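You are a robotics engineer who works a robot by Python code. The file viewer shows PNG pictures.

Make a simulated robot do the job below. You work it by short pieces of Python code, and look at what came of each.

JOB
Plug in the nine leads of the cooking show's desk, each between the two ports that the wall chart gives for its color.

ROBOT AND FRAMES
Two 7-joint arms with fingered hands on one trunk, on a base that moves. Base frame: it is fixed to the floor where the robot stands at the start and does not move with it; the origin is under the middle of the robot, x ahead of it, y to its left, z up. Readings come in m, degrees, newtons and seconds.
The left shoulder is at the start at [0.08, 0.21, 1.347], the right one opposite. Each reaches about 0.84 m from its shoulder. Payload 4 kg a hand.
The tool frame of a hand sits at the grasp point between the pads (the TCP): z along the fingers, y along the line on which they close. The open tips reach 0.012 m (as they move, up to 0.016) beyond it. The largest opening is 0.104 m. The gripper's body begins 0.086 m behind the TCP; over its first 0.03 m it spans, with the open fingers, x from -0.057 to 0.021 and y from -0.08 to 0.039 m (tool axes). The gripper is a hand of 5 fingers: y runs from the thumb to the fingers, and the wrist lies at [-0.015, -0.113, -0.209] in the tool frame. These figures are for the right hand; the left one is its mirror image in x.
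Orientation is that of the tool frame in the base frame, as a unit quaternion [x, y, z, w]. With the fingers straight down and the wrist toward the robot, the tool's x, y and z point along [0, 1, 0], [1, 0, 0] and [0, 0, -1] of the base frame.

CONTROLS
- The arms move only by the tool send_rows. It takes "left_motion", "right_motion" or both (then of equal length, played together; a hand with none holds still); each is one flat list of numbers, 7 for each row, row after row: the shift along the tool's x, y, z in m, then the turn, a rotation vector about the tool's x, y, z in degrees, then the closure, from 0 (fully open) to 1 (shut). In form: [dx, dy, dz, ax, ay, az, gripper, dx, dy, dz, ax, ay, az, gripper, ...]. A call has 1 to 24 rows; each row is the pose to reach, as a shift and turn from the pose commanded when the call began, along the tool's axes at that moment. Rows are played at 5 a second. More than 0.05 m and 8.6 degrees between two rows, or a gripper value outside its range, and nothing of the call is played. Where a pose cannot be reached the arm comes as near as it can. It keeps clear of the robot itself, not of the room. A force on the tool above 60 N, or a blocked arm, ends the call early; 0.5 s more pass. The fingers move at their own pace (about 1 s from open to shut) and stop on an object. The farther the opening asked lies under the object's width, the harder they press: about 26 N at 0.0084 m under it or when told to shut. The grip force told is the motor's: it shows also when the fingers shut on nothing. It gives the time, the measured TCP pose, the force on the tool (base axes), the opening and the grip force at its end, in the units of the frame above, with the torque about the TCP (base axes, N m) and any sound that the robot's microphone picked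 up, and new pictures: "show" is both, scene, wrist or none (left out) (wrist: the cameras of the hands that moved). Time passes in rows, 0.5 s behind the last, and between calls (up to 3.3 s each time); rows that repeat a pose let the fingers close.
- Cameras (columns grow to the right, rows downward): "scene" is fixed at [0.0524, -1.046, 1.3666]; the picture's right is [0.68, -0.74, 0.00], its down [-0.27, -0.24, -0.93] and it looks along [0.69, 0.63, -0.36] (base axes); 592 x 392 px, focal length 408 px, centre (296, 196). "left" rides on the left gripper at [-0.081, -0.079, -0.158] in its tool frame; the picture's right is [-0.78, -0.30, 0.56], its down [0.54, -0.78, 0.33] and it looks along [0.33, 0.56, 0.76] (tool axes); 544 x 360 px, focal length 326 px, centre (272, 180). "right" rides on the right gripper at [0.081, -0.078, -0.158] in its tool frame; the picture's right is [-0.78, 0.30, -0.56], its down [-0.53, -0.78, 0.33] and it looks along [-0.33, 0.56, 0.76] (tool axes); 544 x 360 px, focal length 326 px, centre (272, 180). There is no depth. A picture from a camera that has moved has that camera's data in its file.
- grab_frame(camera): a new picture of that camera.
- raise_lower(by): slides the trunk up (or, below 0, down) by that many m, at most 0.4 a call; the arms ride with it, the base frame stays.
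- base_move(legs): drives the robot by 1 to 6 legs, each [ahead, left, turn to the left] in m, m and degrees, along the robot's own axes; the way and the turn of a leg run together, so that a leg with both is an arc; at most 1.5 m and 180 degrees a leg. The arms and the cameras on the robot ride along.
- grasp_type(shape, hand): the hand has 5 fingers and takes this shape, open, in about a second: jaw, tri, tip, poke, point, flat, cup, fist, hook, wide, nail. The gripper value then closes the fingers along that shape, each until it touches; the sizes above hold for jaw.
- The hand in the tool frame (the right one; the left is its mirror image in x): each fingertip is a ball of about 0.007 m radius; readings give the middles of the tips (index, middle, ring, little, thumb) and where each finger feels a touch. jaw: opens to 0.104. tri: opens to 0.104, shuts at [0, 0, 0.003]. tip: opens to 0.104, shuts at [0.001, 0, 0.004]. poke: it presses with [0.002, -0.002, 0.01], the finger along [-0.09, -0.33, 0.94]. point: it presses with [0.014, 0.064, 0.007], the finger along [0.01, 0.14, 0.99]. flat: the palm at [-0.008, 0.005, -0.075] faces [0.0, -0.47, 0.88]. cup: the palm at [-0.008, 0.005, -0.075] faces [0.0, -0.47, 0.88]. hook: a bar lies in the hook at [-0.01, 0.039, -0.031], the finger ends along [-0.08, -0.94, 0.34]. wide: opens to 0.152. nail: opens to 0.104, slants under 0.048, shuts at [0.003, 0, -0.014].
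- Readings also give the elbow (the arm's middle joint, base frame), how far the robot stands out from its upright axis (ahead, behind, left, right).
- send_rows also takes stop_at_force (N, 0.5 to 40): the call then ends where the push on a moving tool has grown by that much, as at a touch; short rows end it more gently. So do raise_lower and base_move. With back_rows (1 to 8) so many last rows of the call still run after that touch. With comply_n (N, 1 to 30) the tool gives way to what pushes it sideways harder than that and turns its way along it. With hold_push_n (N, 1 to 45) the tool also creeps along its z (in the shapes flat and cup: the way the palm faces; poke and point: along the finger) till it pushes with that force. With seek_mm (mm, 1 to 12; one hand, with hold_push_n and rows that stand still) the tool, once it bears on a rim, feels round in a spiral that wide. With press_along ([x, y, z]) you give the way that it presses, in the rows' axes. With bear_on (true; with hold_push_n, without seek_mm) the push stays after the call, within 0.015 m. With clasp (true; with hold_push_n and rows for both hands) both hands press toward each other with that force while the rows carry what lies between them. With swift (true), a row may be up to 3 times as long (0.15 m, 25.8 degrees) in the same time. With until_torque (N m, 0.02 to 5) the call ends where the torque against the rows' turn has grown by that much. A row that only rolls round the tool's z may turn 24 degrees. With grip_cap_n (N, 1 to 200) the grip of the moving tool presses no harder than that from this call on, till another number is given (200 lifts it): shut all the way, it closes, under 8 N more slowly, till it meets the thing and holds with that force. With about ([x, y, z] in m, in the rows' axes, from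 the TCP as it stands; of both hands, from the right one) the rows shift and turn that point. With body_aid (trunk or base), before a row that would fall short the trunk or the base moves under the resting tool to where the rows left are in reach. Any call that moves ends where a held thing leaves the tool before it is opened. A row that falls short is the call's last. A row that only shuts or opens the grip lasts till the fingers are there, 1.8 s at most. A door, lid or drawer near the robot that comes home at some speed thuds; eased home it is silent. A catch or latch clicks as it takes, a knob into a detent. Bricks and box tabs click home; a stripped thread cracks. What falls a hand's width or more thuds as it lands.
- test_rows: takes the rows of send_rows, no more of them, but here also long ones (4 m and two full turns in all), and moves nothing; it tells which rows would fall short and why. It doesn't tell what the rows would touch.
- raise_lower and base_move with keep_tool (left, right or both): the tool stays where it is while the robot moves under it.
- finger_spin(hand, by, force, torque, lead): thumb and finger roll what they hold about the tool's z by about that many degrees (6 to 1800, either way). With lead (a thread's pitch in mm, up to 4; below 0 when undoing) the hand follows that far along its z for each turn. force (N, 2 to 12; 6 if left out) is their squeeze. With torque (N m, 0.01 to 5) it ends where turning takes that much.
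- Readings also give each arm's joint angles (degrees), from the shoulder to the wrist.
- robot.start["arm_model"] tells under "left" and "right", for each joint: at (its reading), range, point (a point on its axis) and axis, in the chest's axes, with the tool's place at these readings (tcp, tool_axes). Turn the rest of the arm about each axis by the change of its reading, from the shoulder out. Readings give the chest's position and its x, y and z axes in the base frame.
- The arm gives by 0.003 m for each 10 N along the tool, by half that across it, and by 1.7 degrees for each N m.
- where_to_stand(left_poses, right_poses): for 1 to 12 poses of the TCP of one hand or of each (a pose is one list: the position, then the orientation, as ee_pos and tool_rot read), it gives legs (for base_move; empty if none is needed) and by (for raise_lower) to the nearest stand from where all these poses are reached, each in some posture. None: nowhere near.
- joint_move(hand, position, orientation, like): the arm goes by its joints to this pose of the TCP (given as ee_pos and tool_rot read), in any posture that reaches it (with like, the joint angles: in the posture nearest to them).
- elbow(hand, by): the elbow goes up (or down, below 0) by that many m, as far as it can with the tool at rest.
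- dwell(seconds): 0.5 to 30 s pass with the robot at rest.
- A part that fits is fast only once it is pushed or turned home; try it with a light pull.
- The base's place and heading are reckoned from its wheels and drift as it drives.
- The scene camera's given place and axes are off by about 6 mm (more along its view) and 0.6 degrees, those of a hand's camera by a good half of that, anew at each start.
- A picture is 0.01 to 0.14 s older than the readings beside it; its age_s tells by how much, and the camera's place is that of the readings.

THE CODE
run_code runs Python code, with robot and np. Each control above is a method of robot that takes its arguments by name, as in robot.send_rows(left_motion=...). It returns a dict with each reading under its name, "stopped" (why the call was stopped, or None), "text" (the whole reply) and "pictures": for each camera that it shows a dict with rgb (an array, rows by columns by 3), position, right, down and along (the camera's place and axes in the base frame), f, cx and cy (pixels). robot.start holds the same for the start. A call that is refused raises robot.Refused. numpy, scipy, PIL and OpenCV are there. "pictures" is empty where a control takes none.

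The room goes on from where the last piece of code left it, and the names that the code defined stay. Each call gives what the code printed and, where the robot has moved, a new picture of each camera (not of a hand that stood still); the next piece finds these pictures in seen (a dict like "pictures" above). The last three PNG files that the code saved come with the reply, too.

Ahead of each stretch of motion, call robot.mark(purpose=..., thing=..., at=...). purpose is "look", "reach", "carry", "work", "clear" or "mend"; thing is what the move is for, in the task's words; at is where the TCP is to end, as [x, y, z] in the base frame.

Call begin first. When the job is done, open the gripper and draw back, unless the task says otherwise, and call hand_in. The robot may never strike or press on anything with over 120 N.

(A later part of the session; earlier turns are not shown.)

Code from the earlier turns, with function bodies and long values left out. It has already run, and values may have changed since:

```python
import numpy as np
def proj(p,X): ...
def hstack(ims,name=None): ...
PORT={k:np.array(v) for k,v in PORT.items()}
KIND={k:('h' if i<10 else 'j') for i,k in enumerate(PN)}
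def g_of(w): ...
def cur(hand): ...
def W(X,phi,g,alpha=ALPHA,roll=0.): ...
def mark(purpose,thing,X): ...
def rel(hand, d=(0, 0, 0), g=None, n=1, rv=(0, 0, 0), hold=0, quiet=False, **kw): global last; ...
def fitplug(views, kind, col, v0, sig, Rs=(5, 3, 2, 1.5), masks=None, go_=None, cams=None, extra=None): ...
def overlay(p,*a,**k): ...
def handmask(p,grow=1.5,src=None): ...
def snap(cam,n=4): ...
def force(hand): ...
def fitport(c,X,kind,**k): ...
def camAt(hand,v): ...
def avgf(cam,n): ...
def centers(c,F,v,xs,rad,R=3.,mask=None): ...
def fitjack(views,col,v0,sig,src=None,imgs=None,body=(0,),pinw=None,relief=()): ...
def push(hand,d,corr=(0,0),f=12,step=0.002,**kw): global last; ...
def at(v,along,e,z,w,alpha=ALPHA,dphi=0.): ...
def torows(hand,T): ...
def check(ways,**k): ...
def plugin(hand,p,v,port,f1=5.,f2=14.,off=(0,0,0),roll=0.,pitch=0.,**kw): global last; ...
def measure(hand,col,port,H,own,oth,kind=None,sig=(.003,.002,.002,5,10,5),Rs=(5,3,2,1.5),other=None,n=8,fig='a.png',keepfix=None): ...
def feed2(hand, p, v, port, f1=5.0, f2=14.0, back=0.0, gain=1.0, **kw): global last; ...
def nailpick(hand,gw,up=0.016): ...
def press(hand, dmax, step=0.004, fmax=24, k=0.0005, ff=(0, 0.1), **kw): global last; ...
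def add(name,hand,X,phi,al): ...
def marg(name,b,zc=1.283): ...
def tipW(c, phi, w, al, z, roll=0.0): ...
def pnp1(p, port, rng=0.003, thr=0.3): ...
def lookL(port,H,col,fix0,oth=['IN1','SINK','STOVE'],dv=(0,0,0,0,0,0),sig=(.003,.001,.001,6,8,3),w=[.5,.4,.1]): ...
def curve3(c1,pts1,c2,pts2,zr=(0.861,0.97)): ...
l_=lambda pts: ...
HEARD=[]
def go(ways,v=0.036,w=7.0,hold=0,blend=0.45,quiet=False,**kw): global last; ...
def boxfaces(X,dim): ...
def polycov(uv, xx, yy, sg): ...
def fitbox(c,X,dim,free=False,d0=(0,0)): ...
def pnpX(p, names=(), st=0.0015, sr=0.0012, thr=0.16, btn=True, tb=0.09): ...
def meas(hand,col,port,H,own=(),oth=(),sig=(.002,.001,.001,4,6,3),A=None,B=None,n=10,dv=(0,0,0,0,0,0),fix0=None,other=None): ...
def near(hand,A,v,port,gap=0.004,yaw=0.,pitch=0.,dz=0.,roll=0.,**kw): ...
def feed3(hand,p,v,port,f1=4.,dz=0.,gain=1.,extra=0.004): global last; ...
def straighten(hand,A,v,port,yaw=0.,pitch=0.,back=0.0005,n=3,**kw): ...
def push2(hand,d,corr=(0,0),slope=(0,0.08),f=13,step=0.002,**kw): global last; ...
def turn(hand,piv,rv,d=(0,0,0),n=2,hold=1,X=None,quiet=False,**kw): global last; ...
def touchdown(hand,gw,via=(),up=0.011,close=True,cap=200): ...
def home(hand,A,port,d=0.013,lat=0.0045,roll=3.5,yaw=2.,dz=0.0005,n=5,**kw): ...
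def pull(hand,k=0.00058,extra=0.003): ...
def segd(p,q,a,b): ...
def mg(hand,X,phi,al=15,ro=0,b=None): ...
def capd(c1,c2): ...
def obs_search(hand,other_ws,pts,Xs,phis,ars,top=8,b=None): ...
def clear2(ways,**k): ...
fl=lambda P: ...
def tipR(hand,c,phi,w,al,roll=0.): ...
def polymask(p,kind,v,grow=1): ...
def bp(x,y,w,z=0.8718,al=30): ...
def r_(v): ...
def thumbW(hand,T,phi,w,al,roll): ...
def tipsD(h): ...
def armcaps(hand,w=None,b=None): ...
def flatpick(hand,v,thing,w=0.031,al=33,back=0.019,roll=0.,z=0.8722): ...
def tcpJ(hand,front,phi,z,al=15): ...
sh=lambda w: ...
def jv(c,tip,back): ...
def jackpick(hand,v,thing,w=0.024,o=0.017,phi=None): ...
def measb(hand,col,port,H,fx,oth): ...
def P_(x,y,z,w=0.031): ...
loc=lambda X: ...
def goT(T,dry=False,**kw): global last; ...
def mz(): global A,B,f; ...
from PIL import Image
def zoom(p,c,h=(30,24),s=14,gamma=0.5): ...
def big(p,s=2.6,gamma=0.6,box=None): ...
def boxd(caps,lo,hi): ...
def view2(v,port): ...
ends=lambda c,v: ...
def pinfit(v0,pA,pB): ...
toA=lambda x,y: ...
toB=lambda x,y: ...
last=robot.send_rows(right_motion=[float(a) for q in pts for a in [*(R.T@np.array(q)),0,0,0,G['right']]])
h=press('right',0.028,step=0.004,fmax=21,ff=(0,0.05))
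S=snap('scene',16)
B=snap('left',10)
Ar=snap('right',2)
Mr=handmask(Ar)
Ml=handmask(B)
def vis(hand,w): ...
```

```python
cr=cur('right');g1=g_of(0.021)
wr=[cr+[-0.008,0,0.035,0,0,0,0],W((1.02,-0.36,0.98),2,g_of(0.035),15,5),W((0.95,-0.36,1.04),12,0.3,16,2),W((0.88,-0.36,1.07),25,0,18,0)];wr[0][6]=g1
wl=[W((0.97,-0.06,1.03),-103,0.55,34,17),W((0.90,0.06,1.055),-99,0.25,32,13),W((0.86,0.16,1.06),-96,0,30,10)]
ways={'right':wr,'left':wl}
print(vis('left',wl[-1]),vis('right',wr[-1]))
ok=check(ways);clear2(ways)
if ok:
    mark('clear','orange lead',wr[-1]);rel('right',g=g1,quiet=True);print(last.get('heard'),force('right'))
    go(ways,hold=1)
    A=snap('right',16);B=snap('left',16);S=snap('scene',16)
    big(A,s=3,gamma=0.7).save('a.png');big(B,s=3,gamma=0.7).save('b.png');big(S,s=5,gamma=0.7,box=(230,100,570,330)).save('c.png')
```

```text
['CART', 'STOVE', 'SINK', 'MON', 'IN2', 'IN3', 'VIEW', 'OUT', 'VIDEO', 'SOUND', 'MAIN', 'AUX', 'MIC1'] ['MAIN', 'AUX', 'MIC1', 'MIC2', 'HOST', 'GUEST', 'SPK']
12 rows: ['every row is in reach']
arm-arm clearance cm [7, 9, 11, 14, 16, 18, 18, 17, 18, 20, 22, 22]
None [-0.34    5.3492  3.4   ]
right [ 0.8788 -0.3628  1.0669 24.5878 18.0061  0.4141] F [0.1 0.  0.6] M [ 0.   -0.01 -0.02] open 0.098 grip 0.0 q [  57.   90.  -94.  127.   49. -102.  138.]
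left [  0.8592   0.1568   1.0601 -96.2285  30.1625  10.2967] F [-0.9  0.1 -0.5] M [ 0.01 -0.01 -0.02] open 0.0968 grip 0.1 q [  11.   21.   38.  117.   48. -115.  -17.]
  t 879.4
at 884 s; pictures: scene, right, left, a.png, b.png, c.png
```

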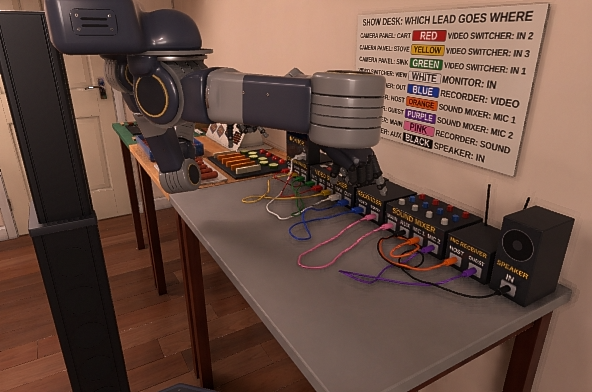

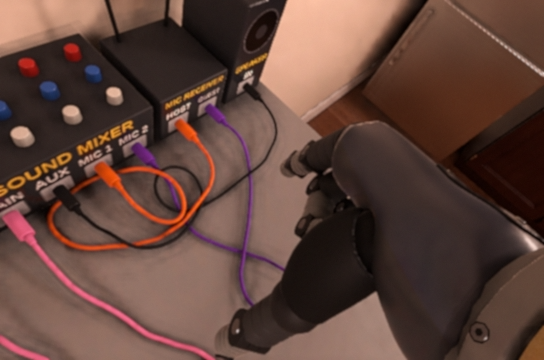

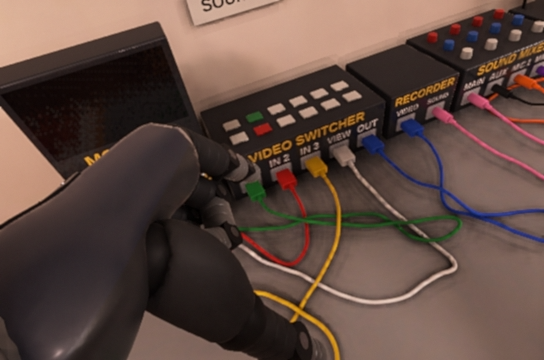

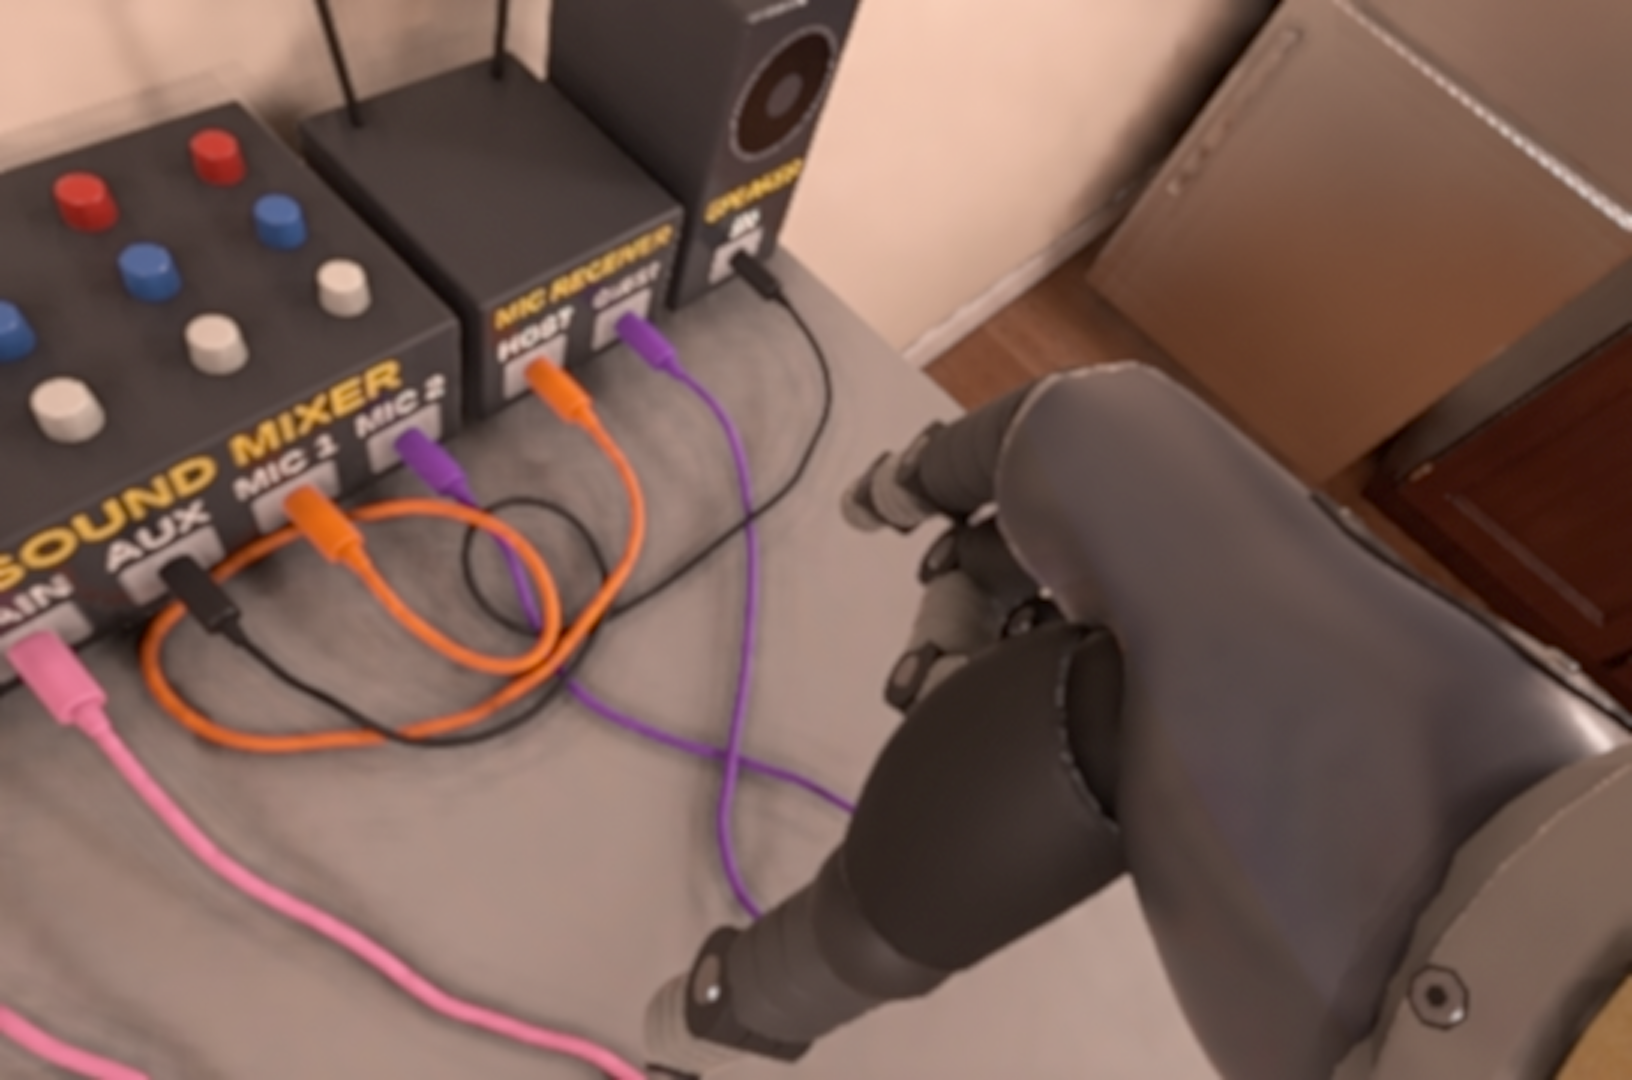

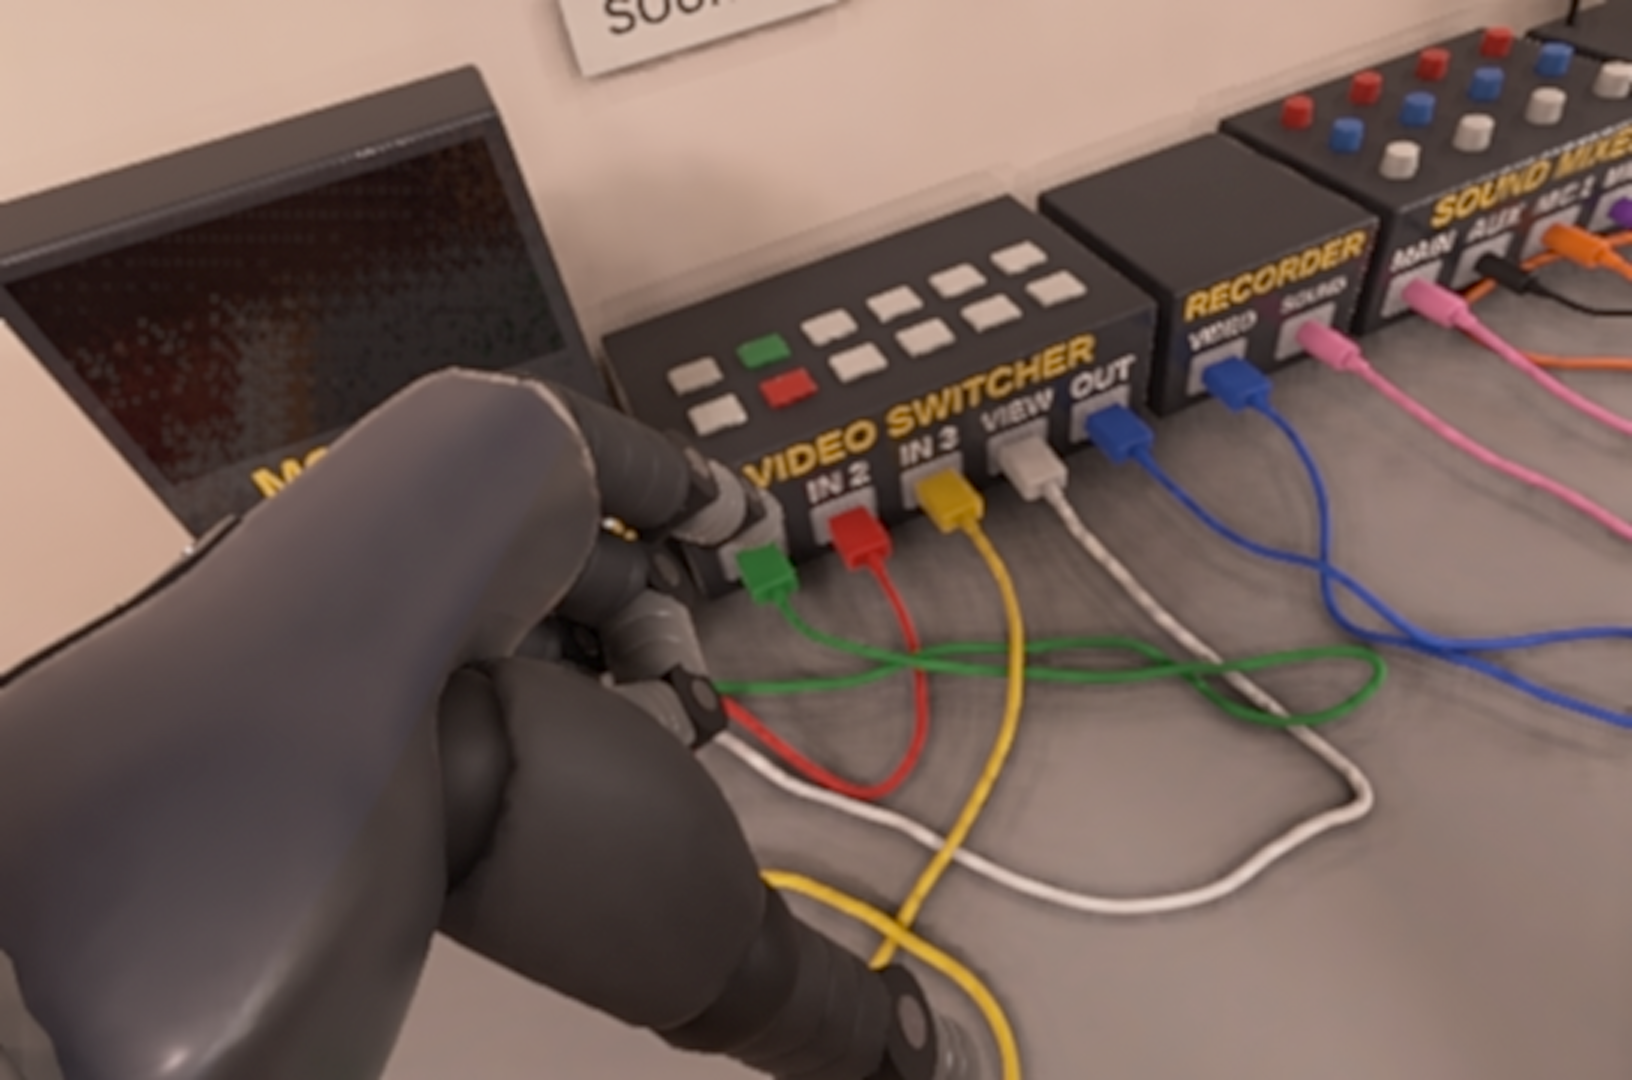

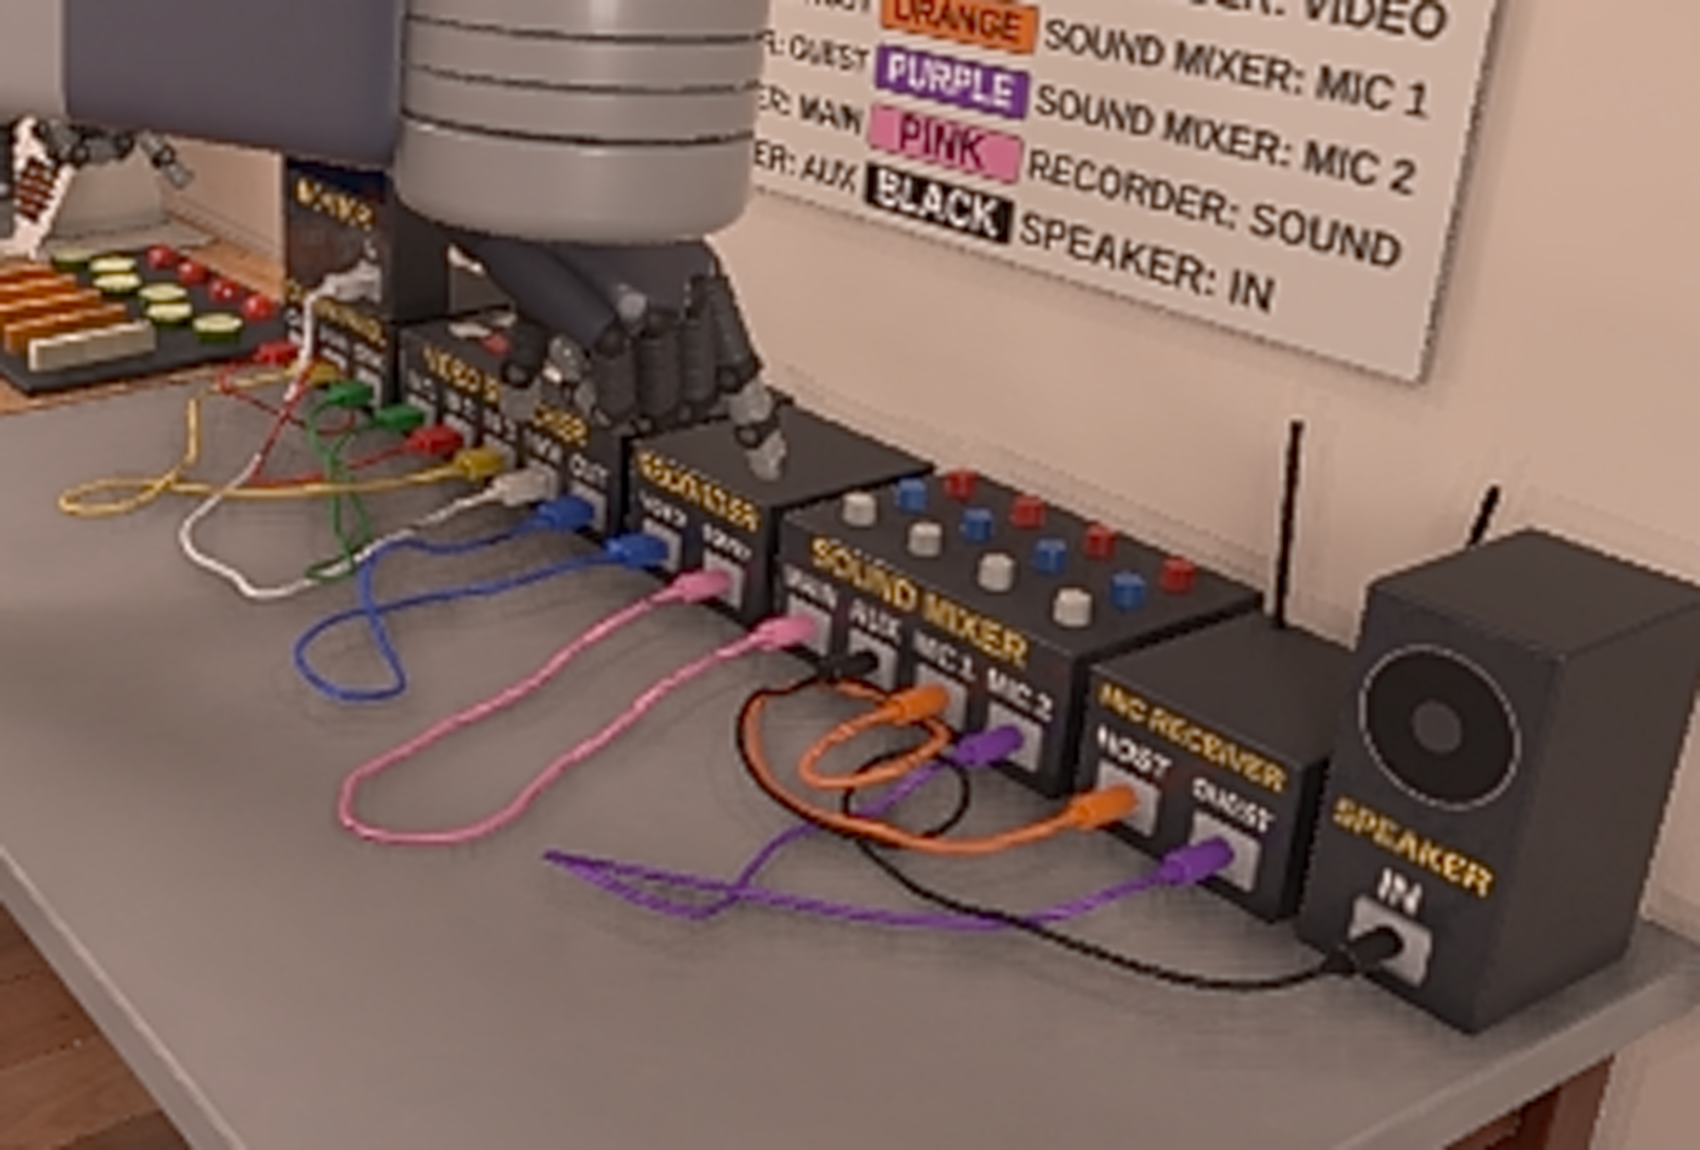

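```python
COL=dict(CART='red',IN2='red',STOVE='yellow',IN3='yellow',SINK='green',IN1='green',VIEW='white',MON='white',OUT='blue',VIDEO='blue',HOST='orange',MIC1='orange',GUEST='purple',MIC2='purple',MAIN='pink',SOUND='pink',AUX='black',SPK='black')
pnpX(B,[],btn=True)
for p,names in ((A,['MAIN','AUX','MIC1','MIC2','HOST','GUEST','SPK']),(B,['IN1','IN2','IN3','VIEW','OUT','VIDEO','SOUND','MAIN','AUX','MIC1']),(S,['CART','STOVE','SINK','MON','IN1','IN2','IN3','OUT','VIDEO','SOUND'])):
    ims=[]
    for k in names:
        v0=np.array([PORT[k][0]-0.0012,PORT[k][1],PORT[k][2],0,0,0]);q=dict(v=v0)
        try:
            if p is not S:
                q=fitplug([p],KIND[k],COL[k],v0,(.004,.003,.0002,4,.5,.1),masks=[handmask(p)]);print(p['cam'],k,np.round((q['v'][:3]-PORT[k])*1e3,1),np.round(q['v'][3],1))
        except Exception as e: print(k,'fit failed',e)
        hh=(24,22) if p is not S else (12,11)
        ims.append(overlay(p,[(KIND[k],v0)],center=PORT[k]-[0.012,0,0],half=hh,s=8 if p is not S else 16,pts=None,ports=[k],gamma=0.6))
    n=len(ims);Wd=384;im=Image.new('RGB',(Wd*5,352*2))
    for i,m in enumerate(ims): im.paste(m,((i%5)*Wd,(i//5)*352))
    im.save({'right':'a','left':'b','scene':'c'}[p['cam']]+'.png')
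print(HEARD[-8:])
```

```text
pnpX left [(0, 0), (0, 1), (0, 2), (0, 3), (0, 4), (1, 0), (1, 2), (1, 3), (1, 4)] fix [-0.  -0.4 -0.1] [ 0.01  0.01 -0.02] res [0.17 0.19 0.04 0.03 0.08 0.03 0.08 0.12 0.14]
right MAIN [-2.4  2.3 -0. ] 0.2
right AUX [-1.9  2.1 -0. ] 0.6
right MIC1 [-2.3  1.9 -0. ] 0.2
right MIC2 [-3.3  2.2 -0. ] 1.2
right HOST [-2.7  2.7 -0. ] 1.0
right GUEST [-4.3  2.5 -0. ] 0.8
right SPK [-2.4  3.6 -0. ] -0.0
left IN1 [ 0.8 -0.8  0. ] -0.4
left IN2 [-2.4  0.  -0. ] -1.0
left IN3 [-1.6 -0.3 -0. ] 1.3
left VIEW [6.4 1.1 0. ] -0.9
left OUT [-3.8 -0.1 -0. ] -2.4
left VIDEO [-3.5  0.  -0. ] -2.8
left SOUND [-1.4 -0.6 -0. ] 1.2
left MAIN [-1.6  0.1 -0. ] 0.5
left AUX [-1.   0.4  0. ] -0.5
left MIC1 [-1.  -0.9 -0. ] 1.3
[(435.7, 'pop green IN1')]
at 884 s; pictures: a.png, b.png, c.png
```

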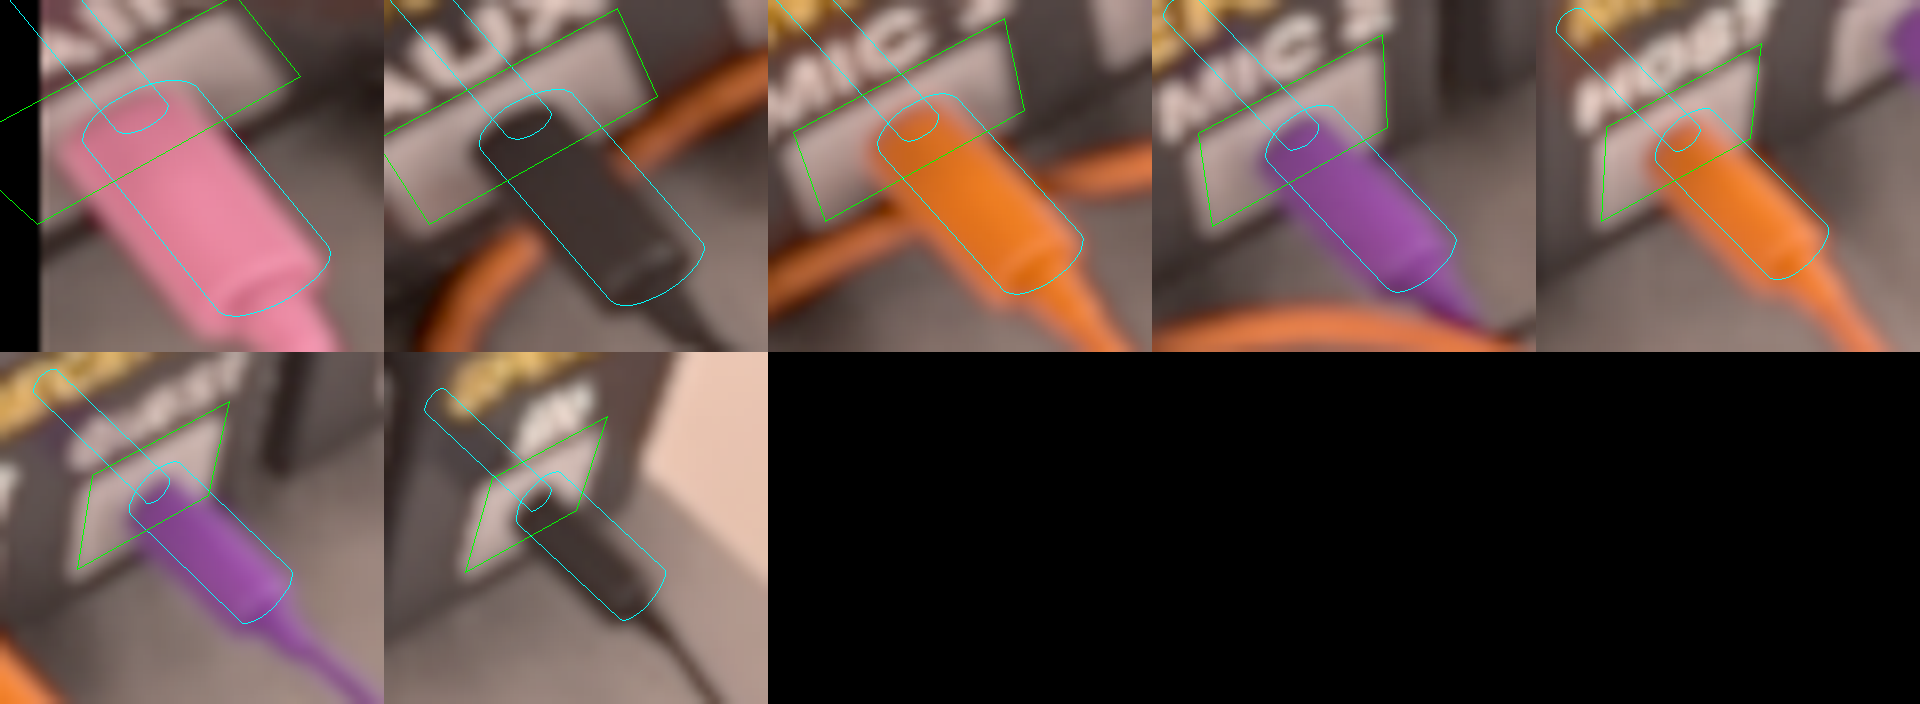

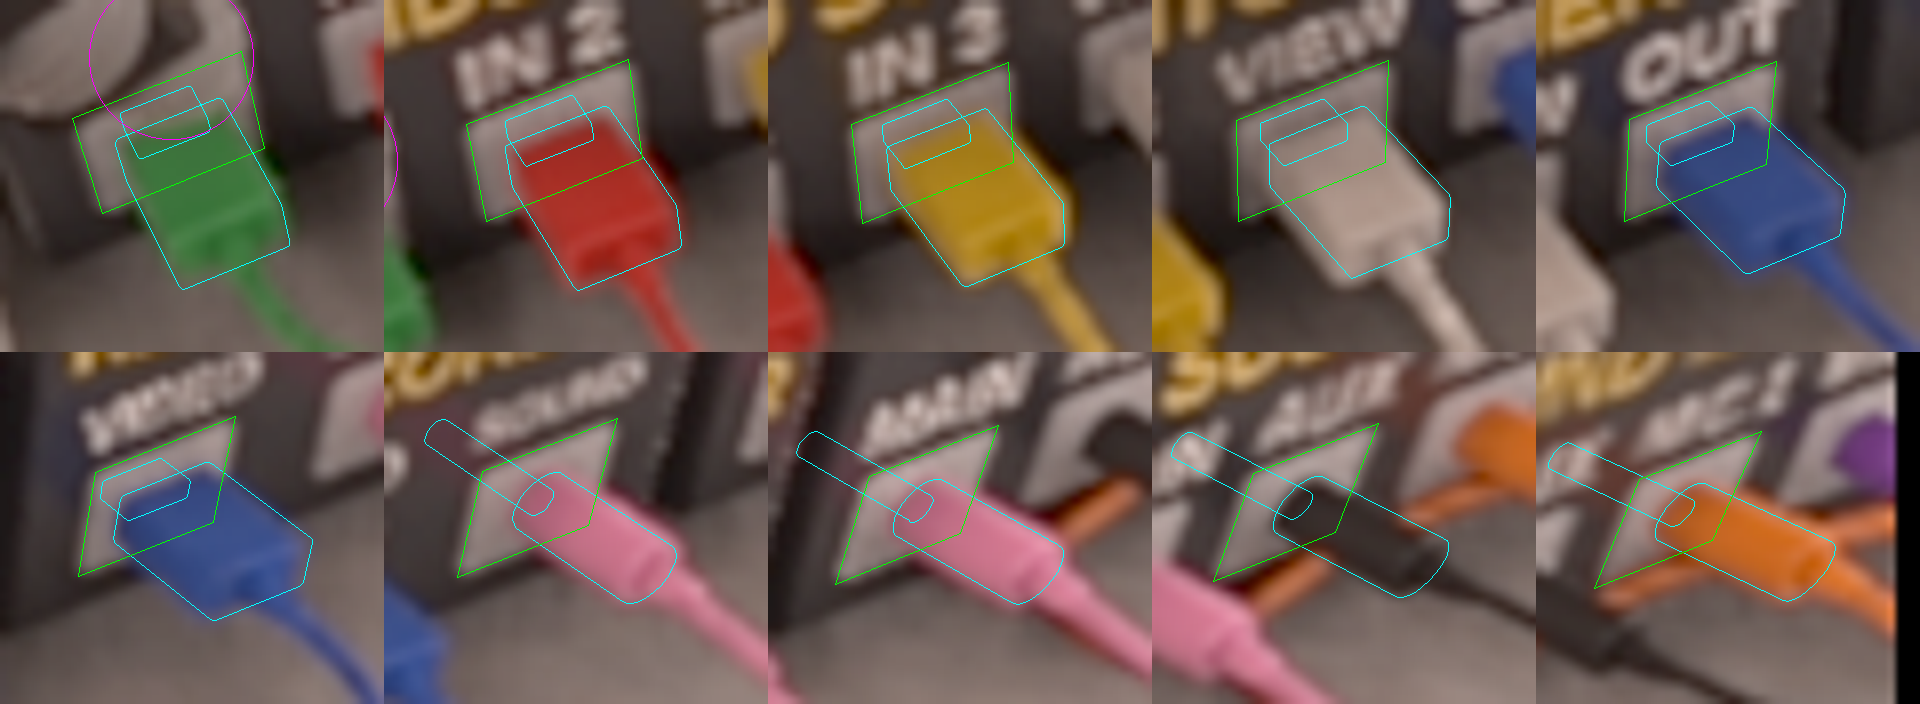

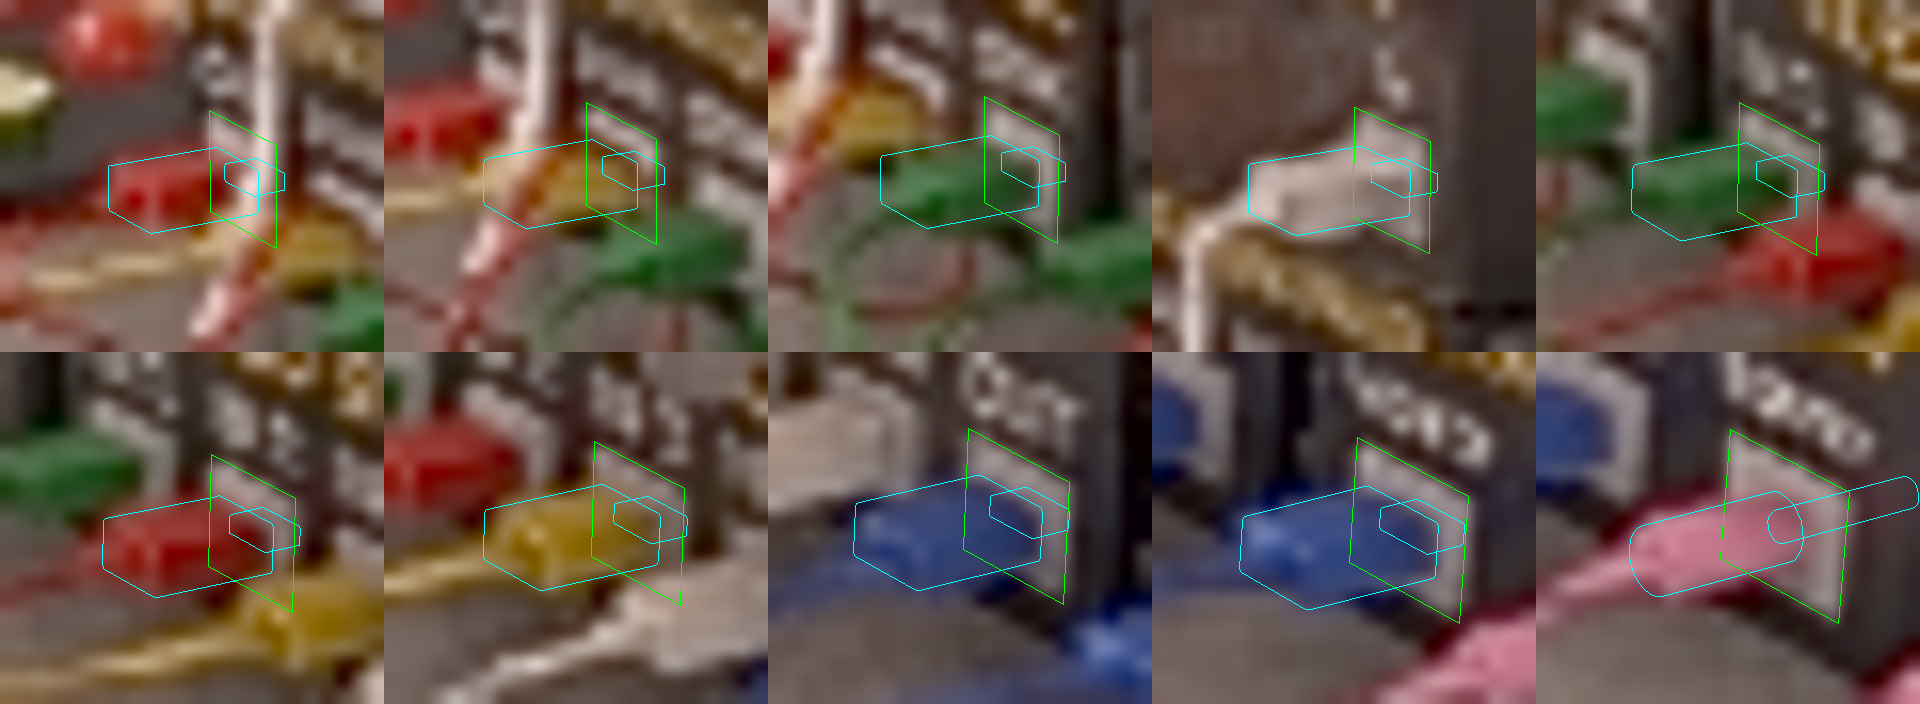

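Request:
hand_in()

```text
Handed in.
```

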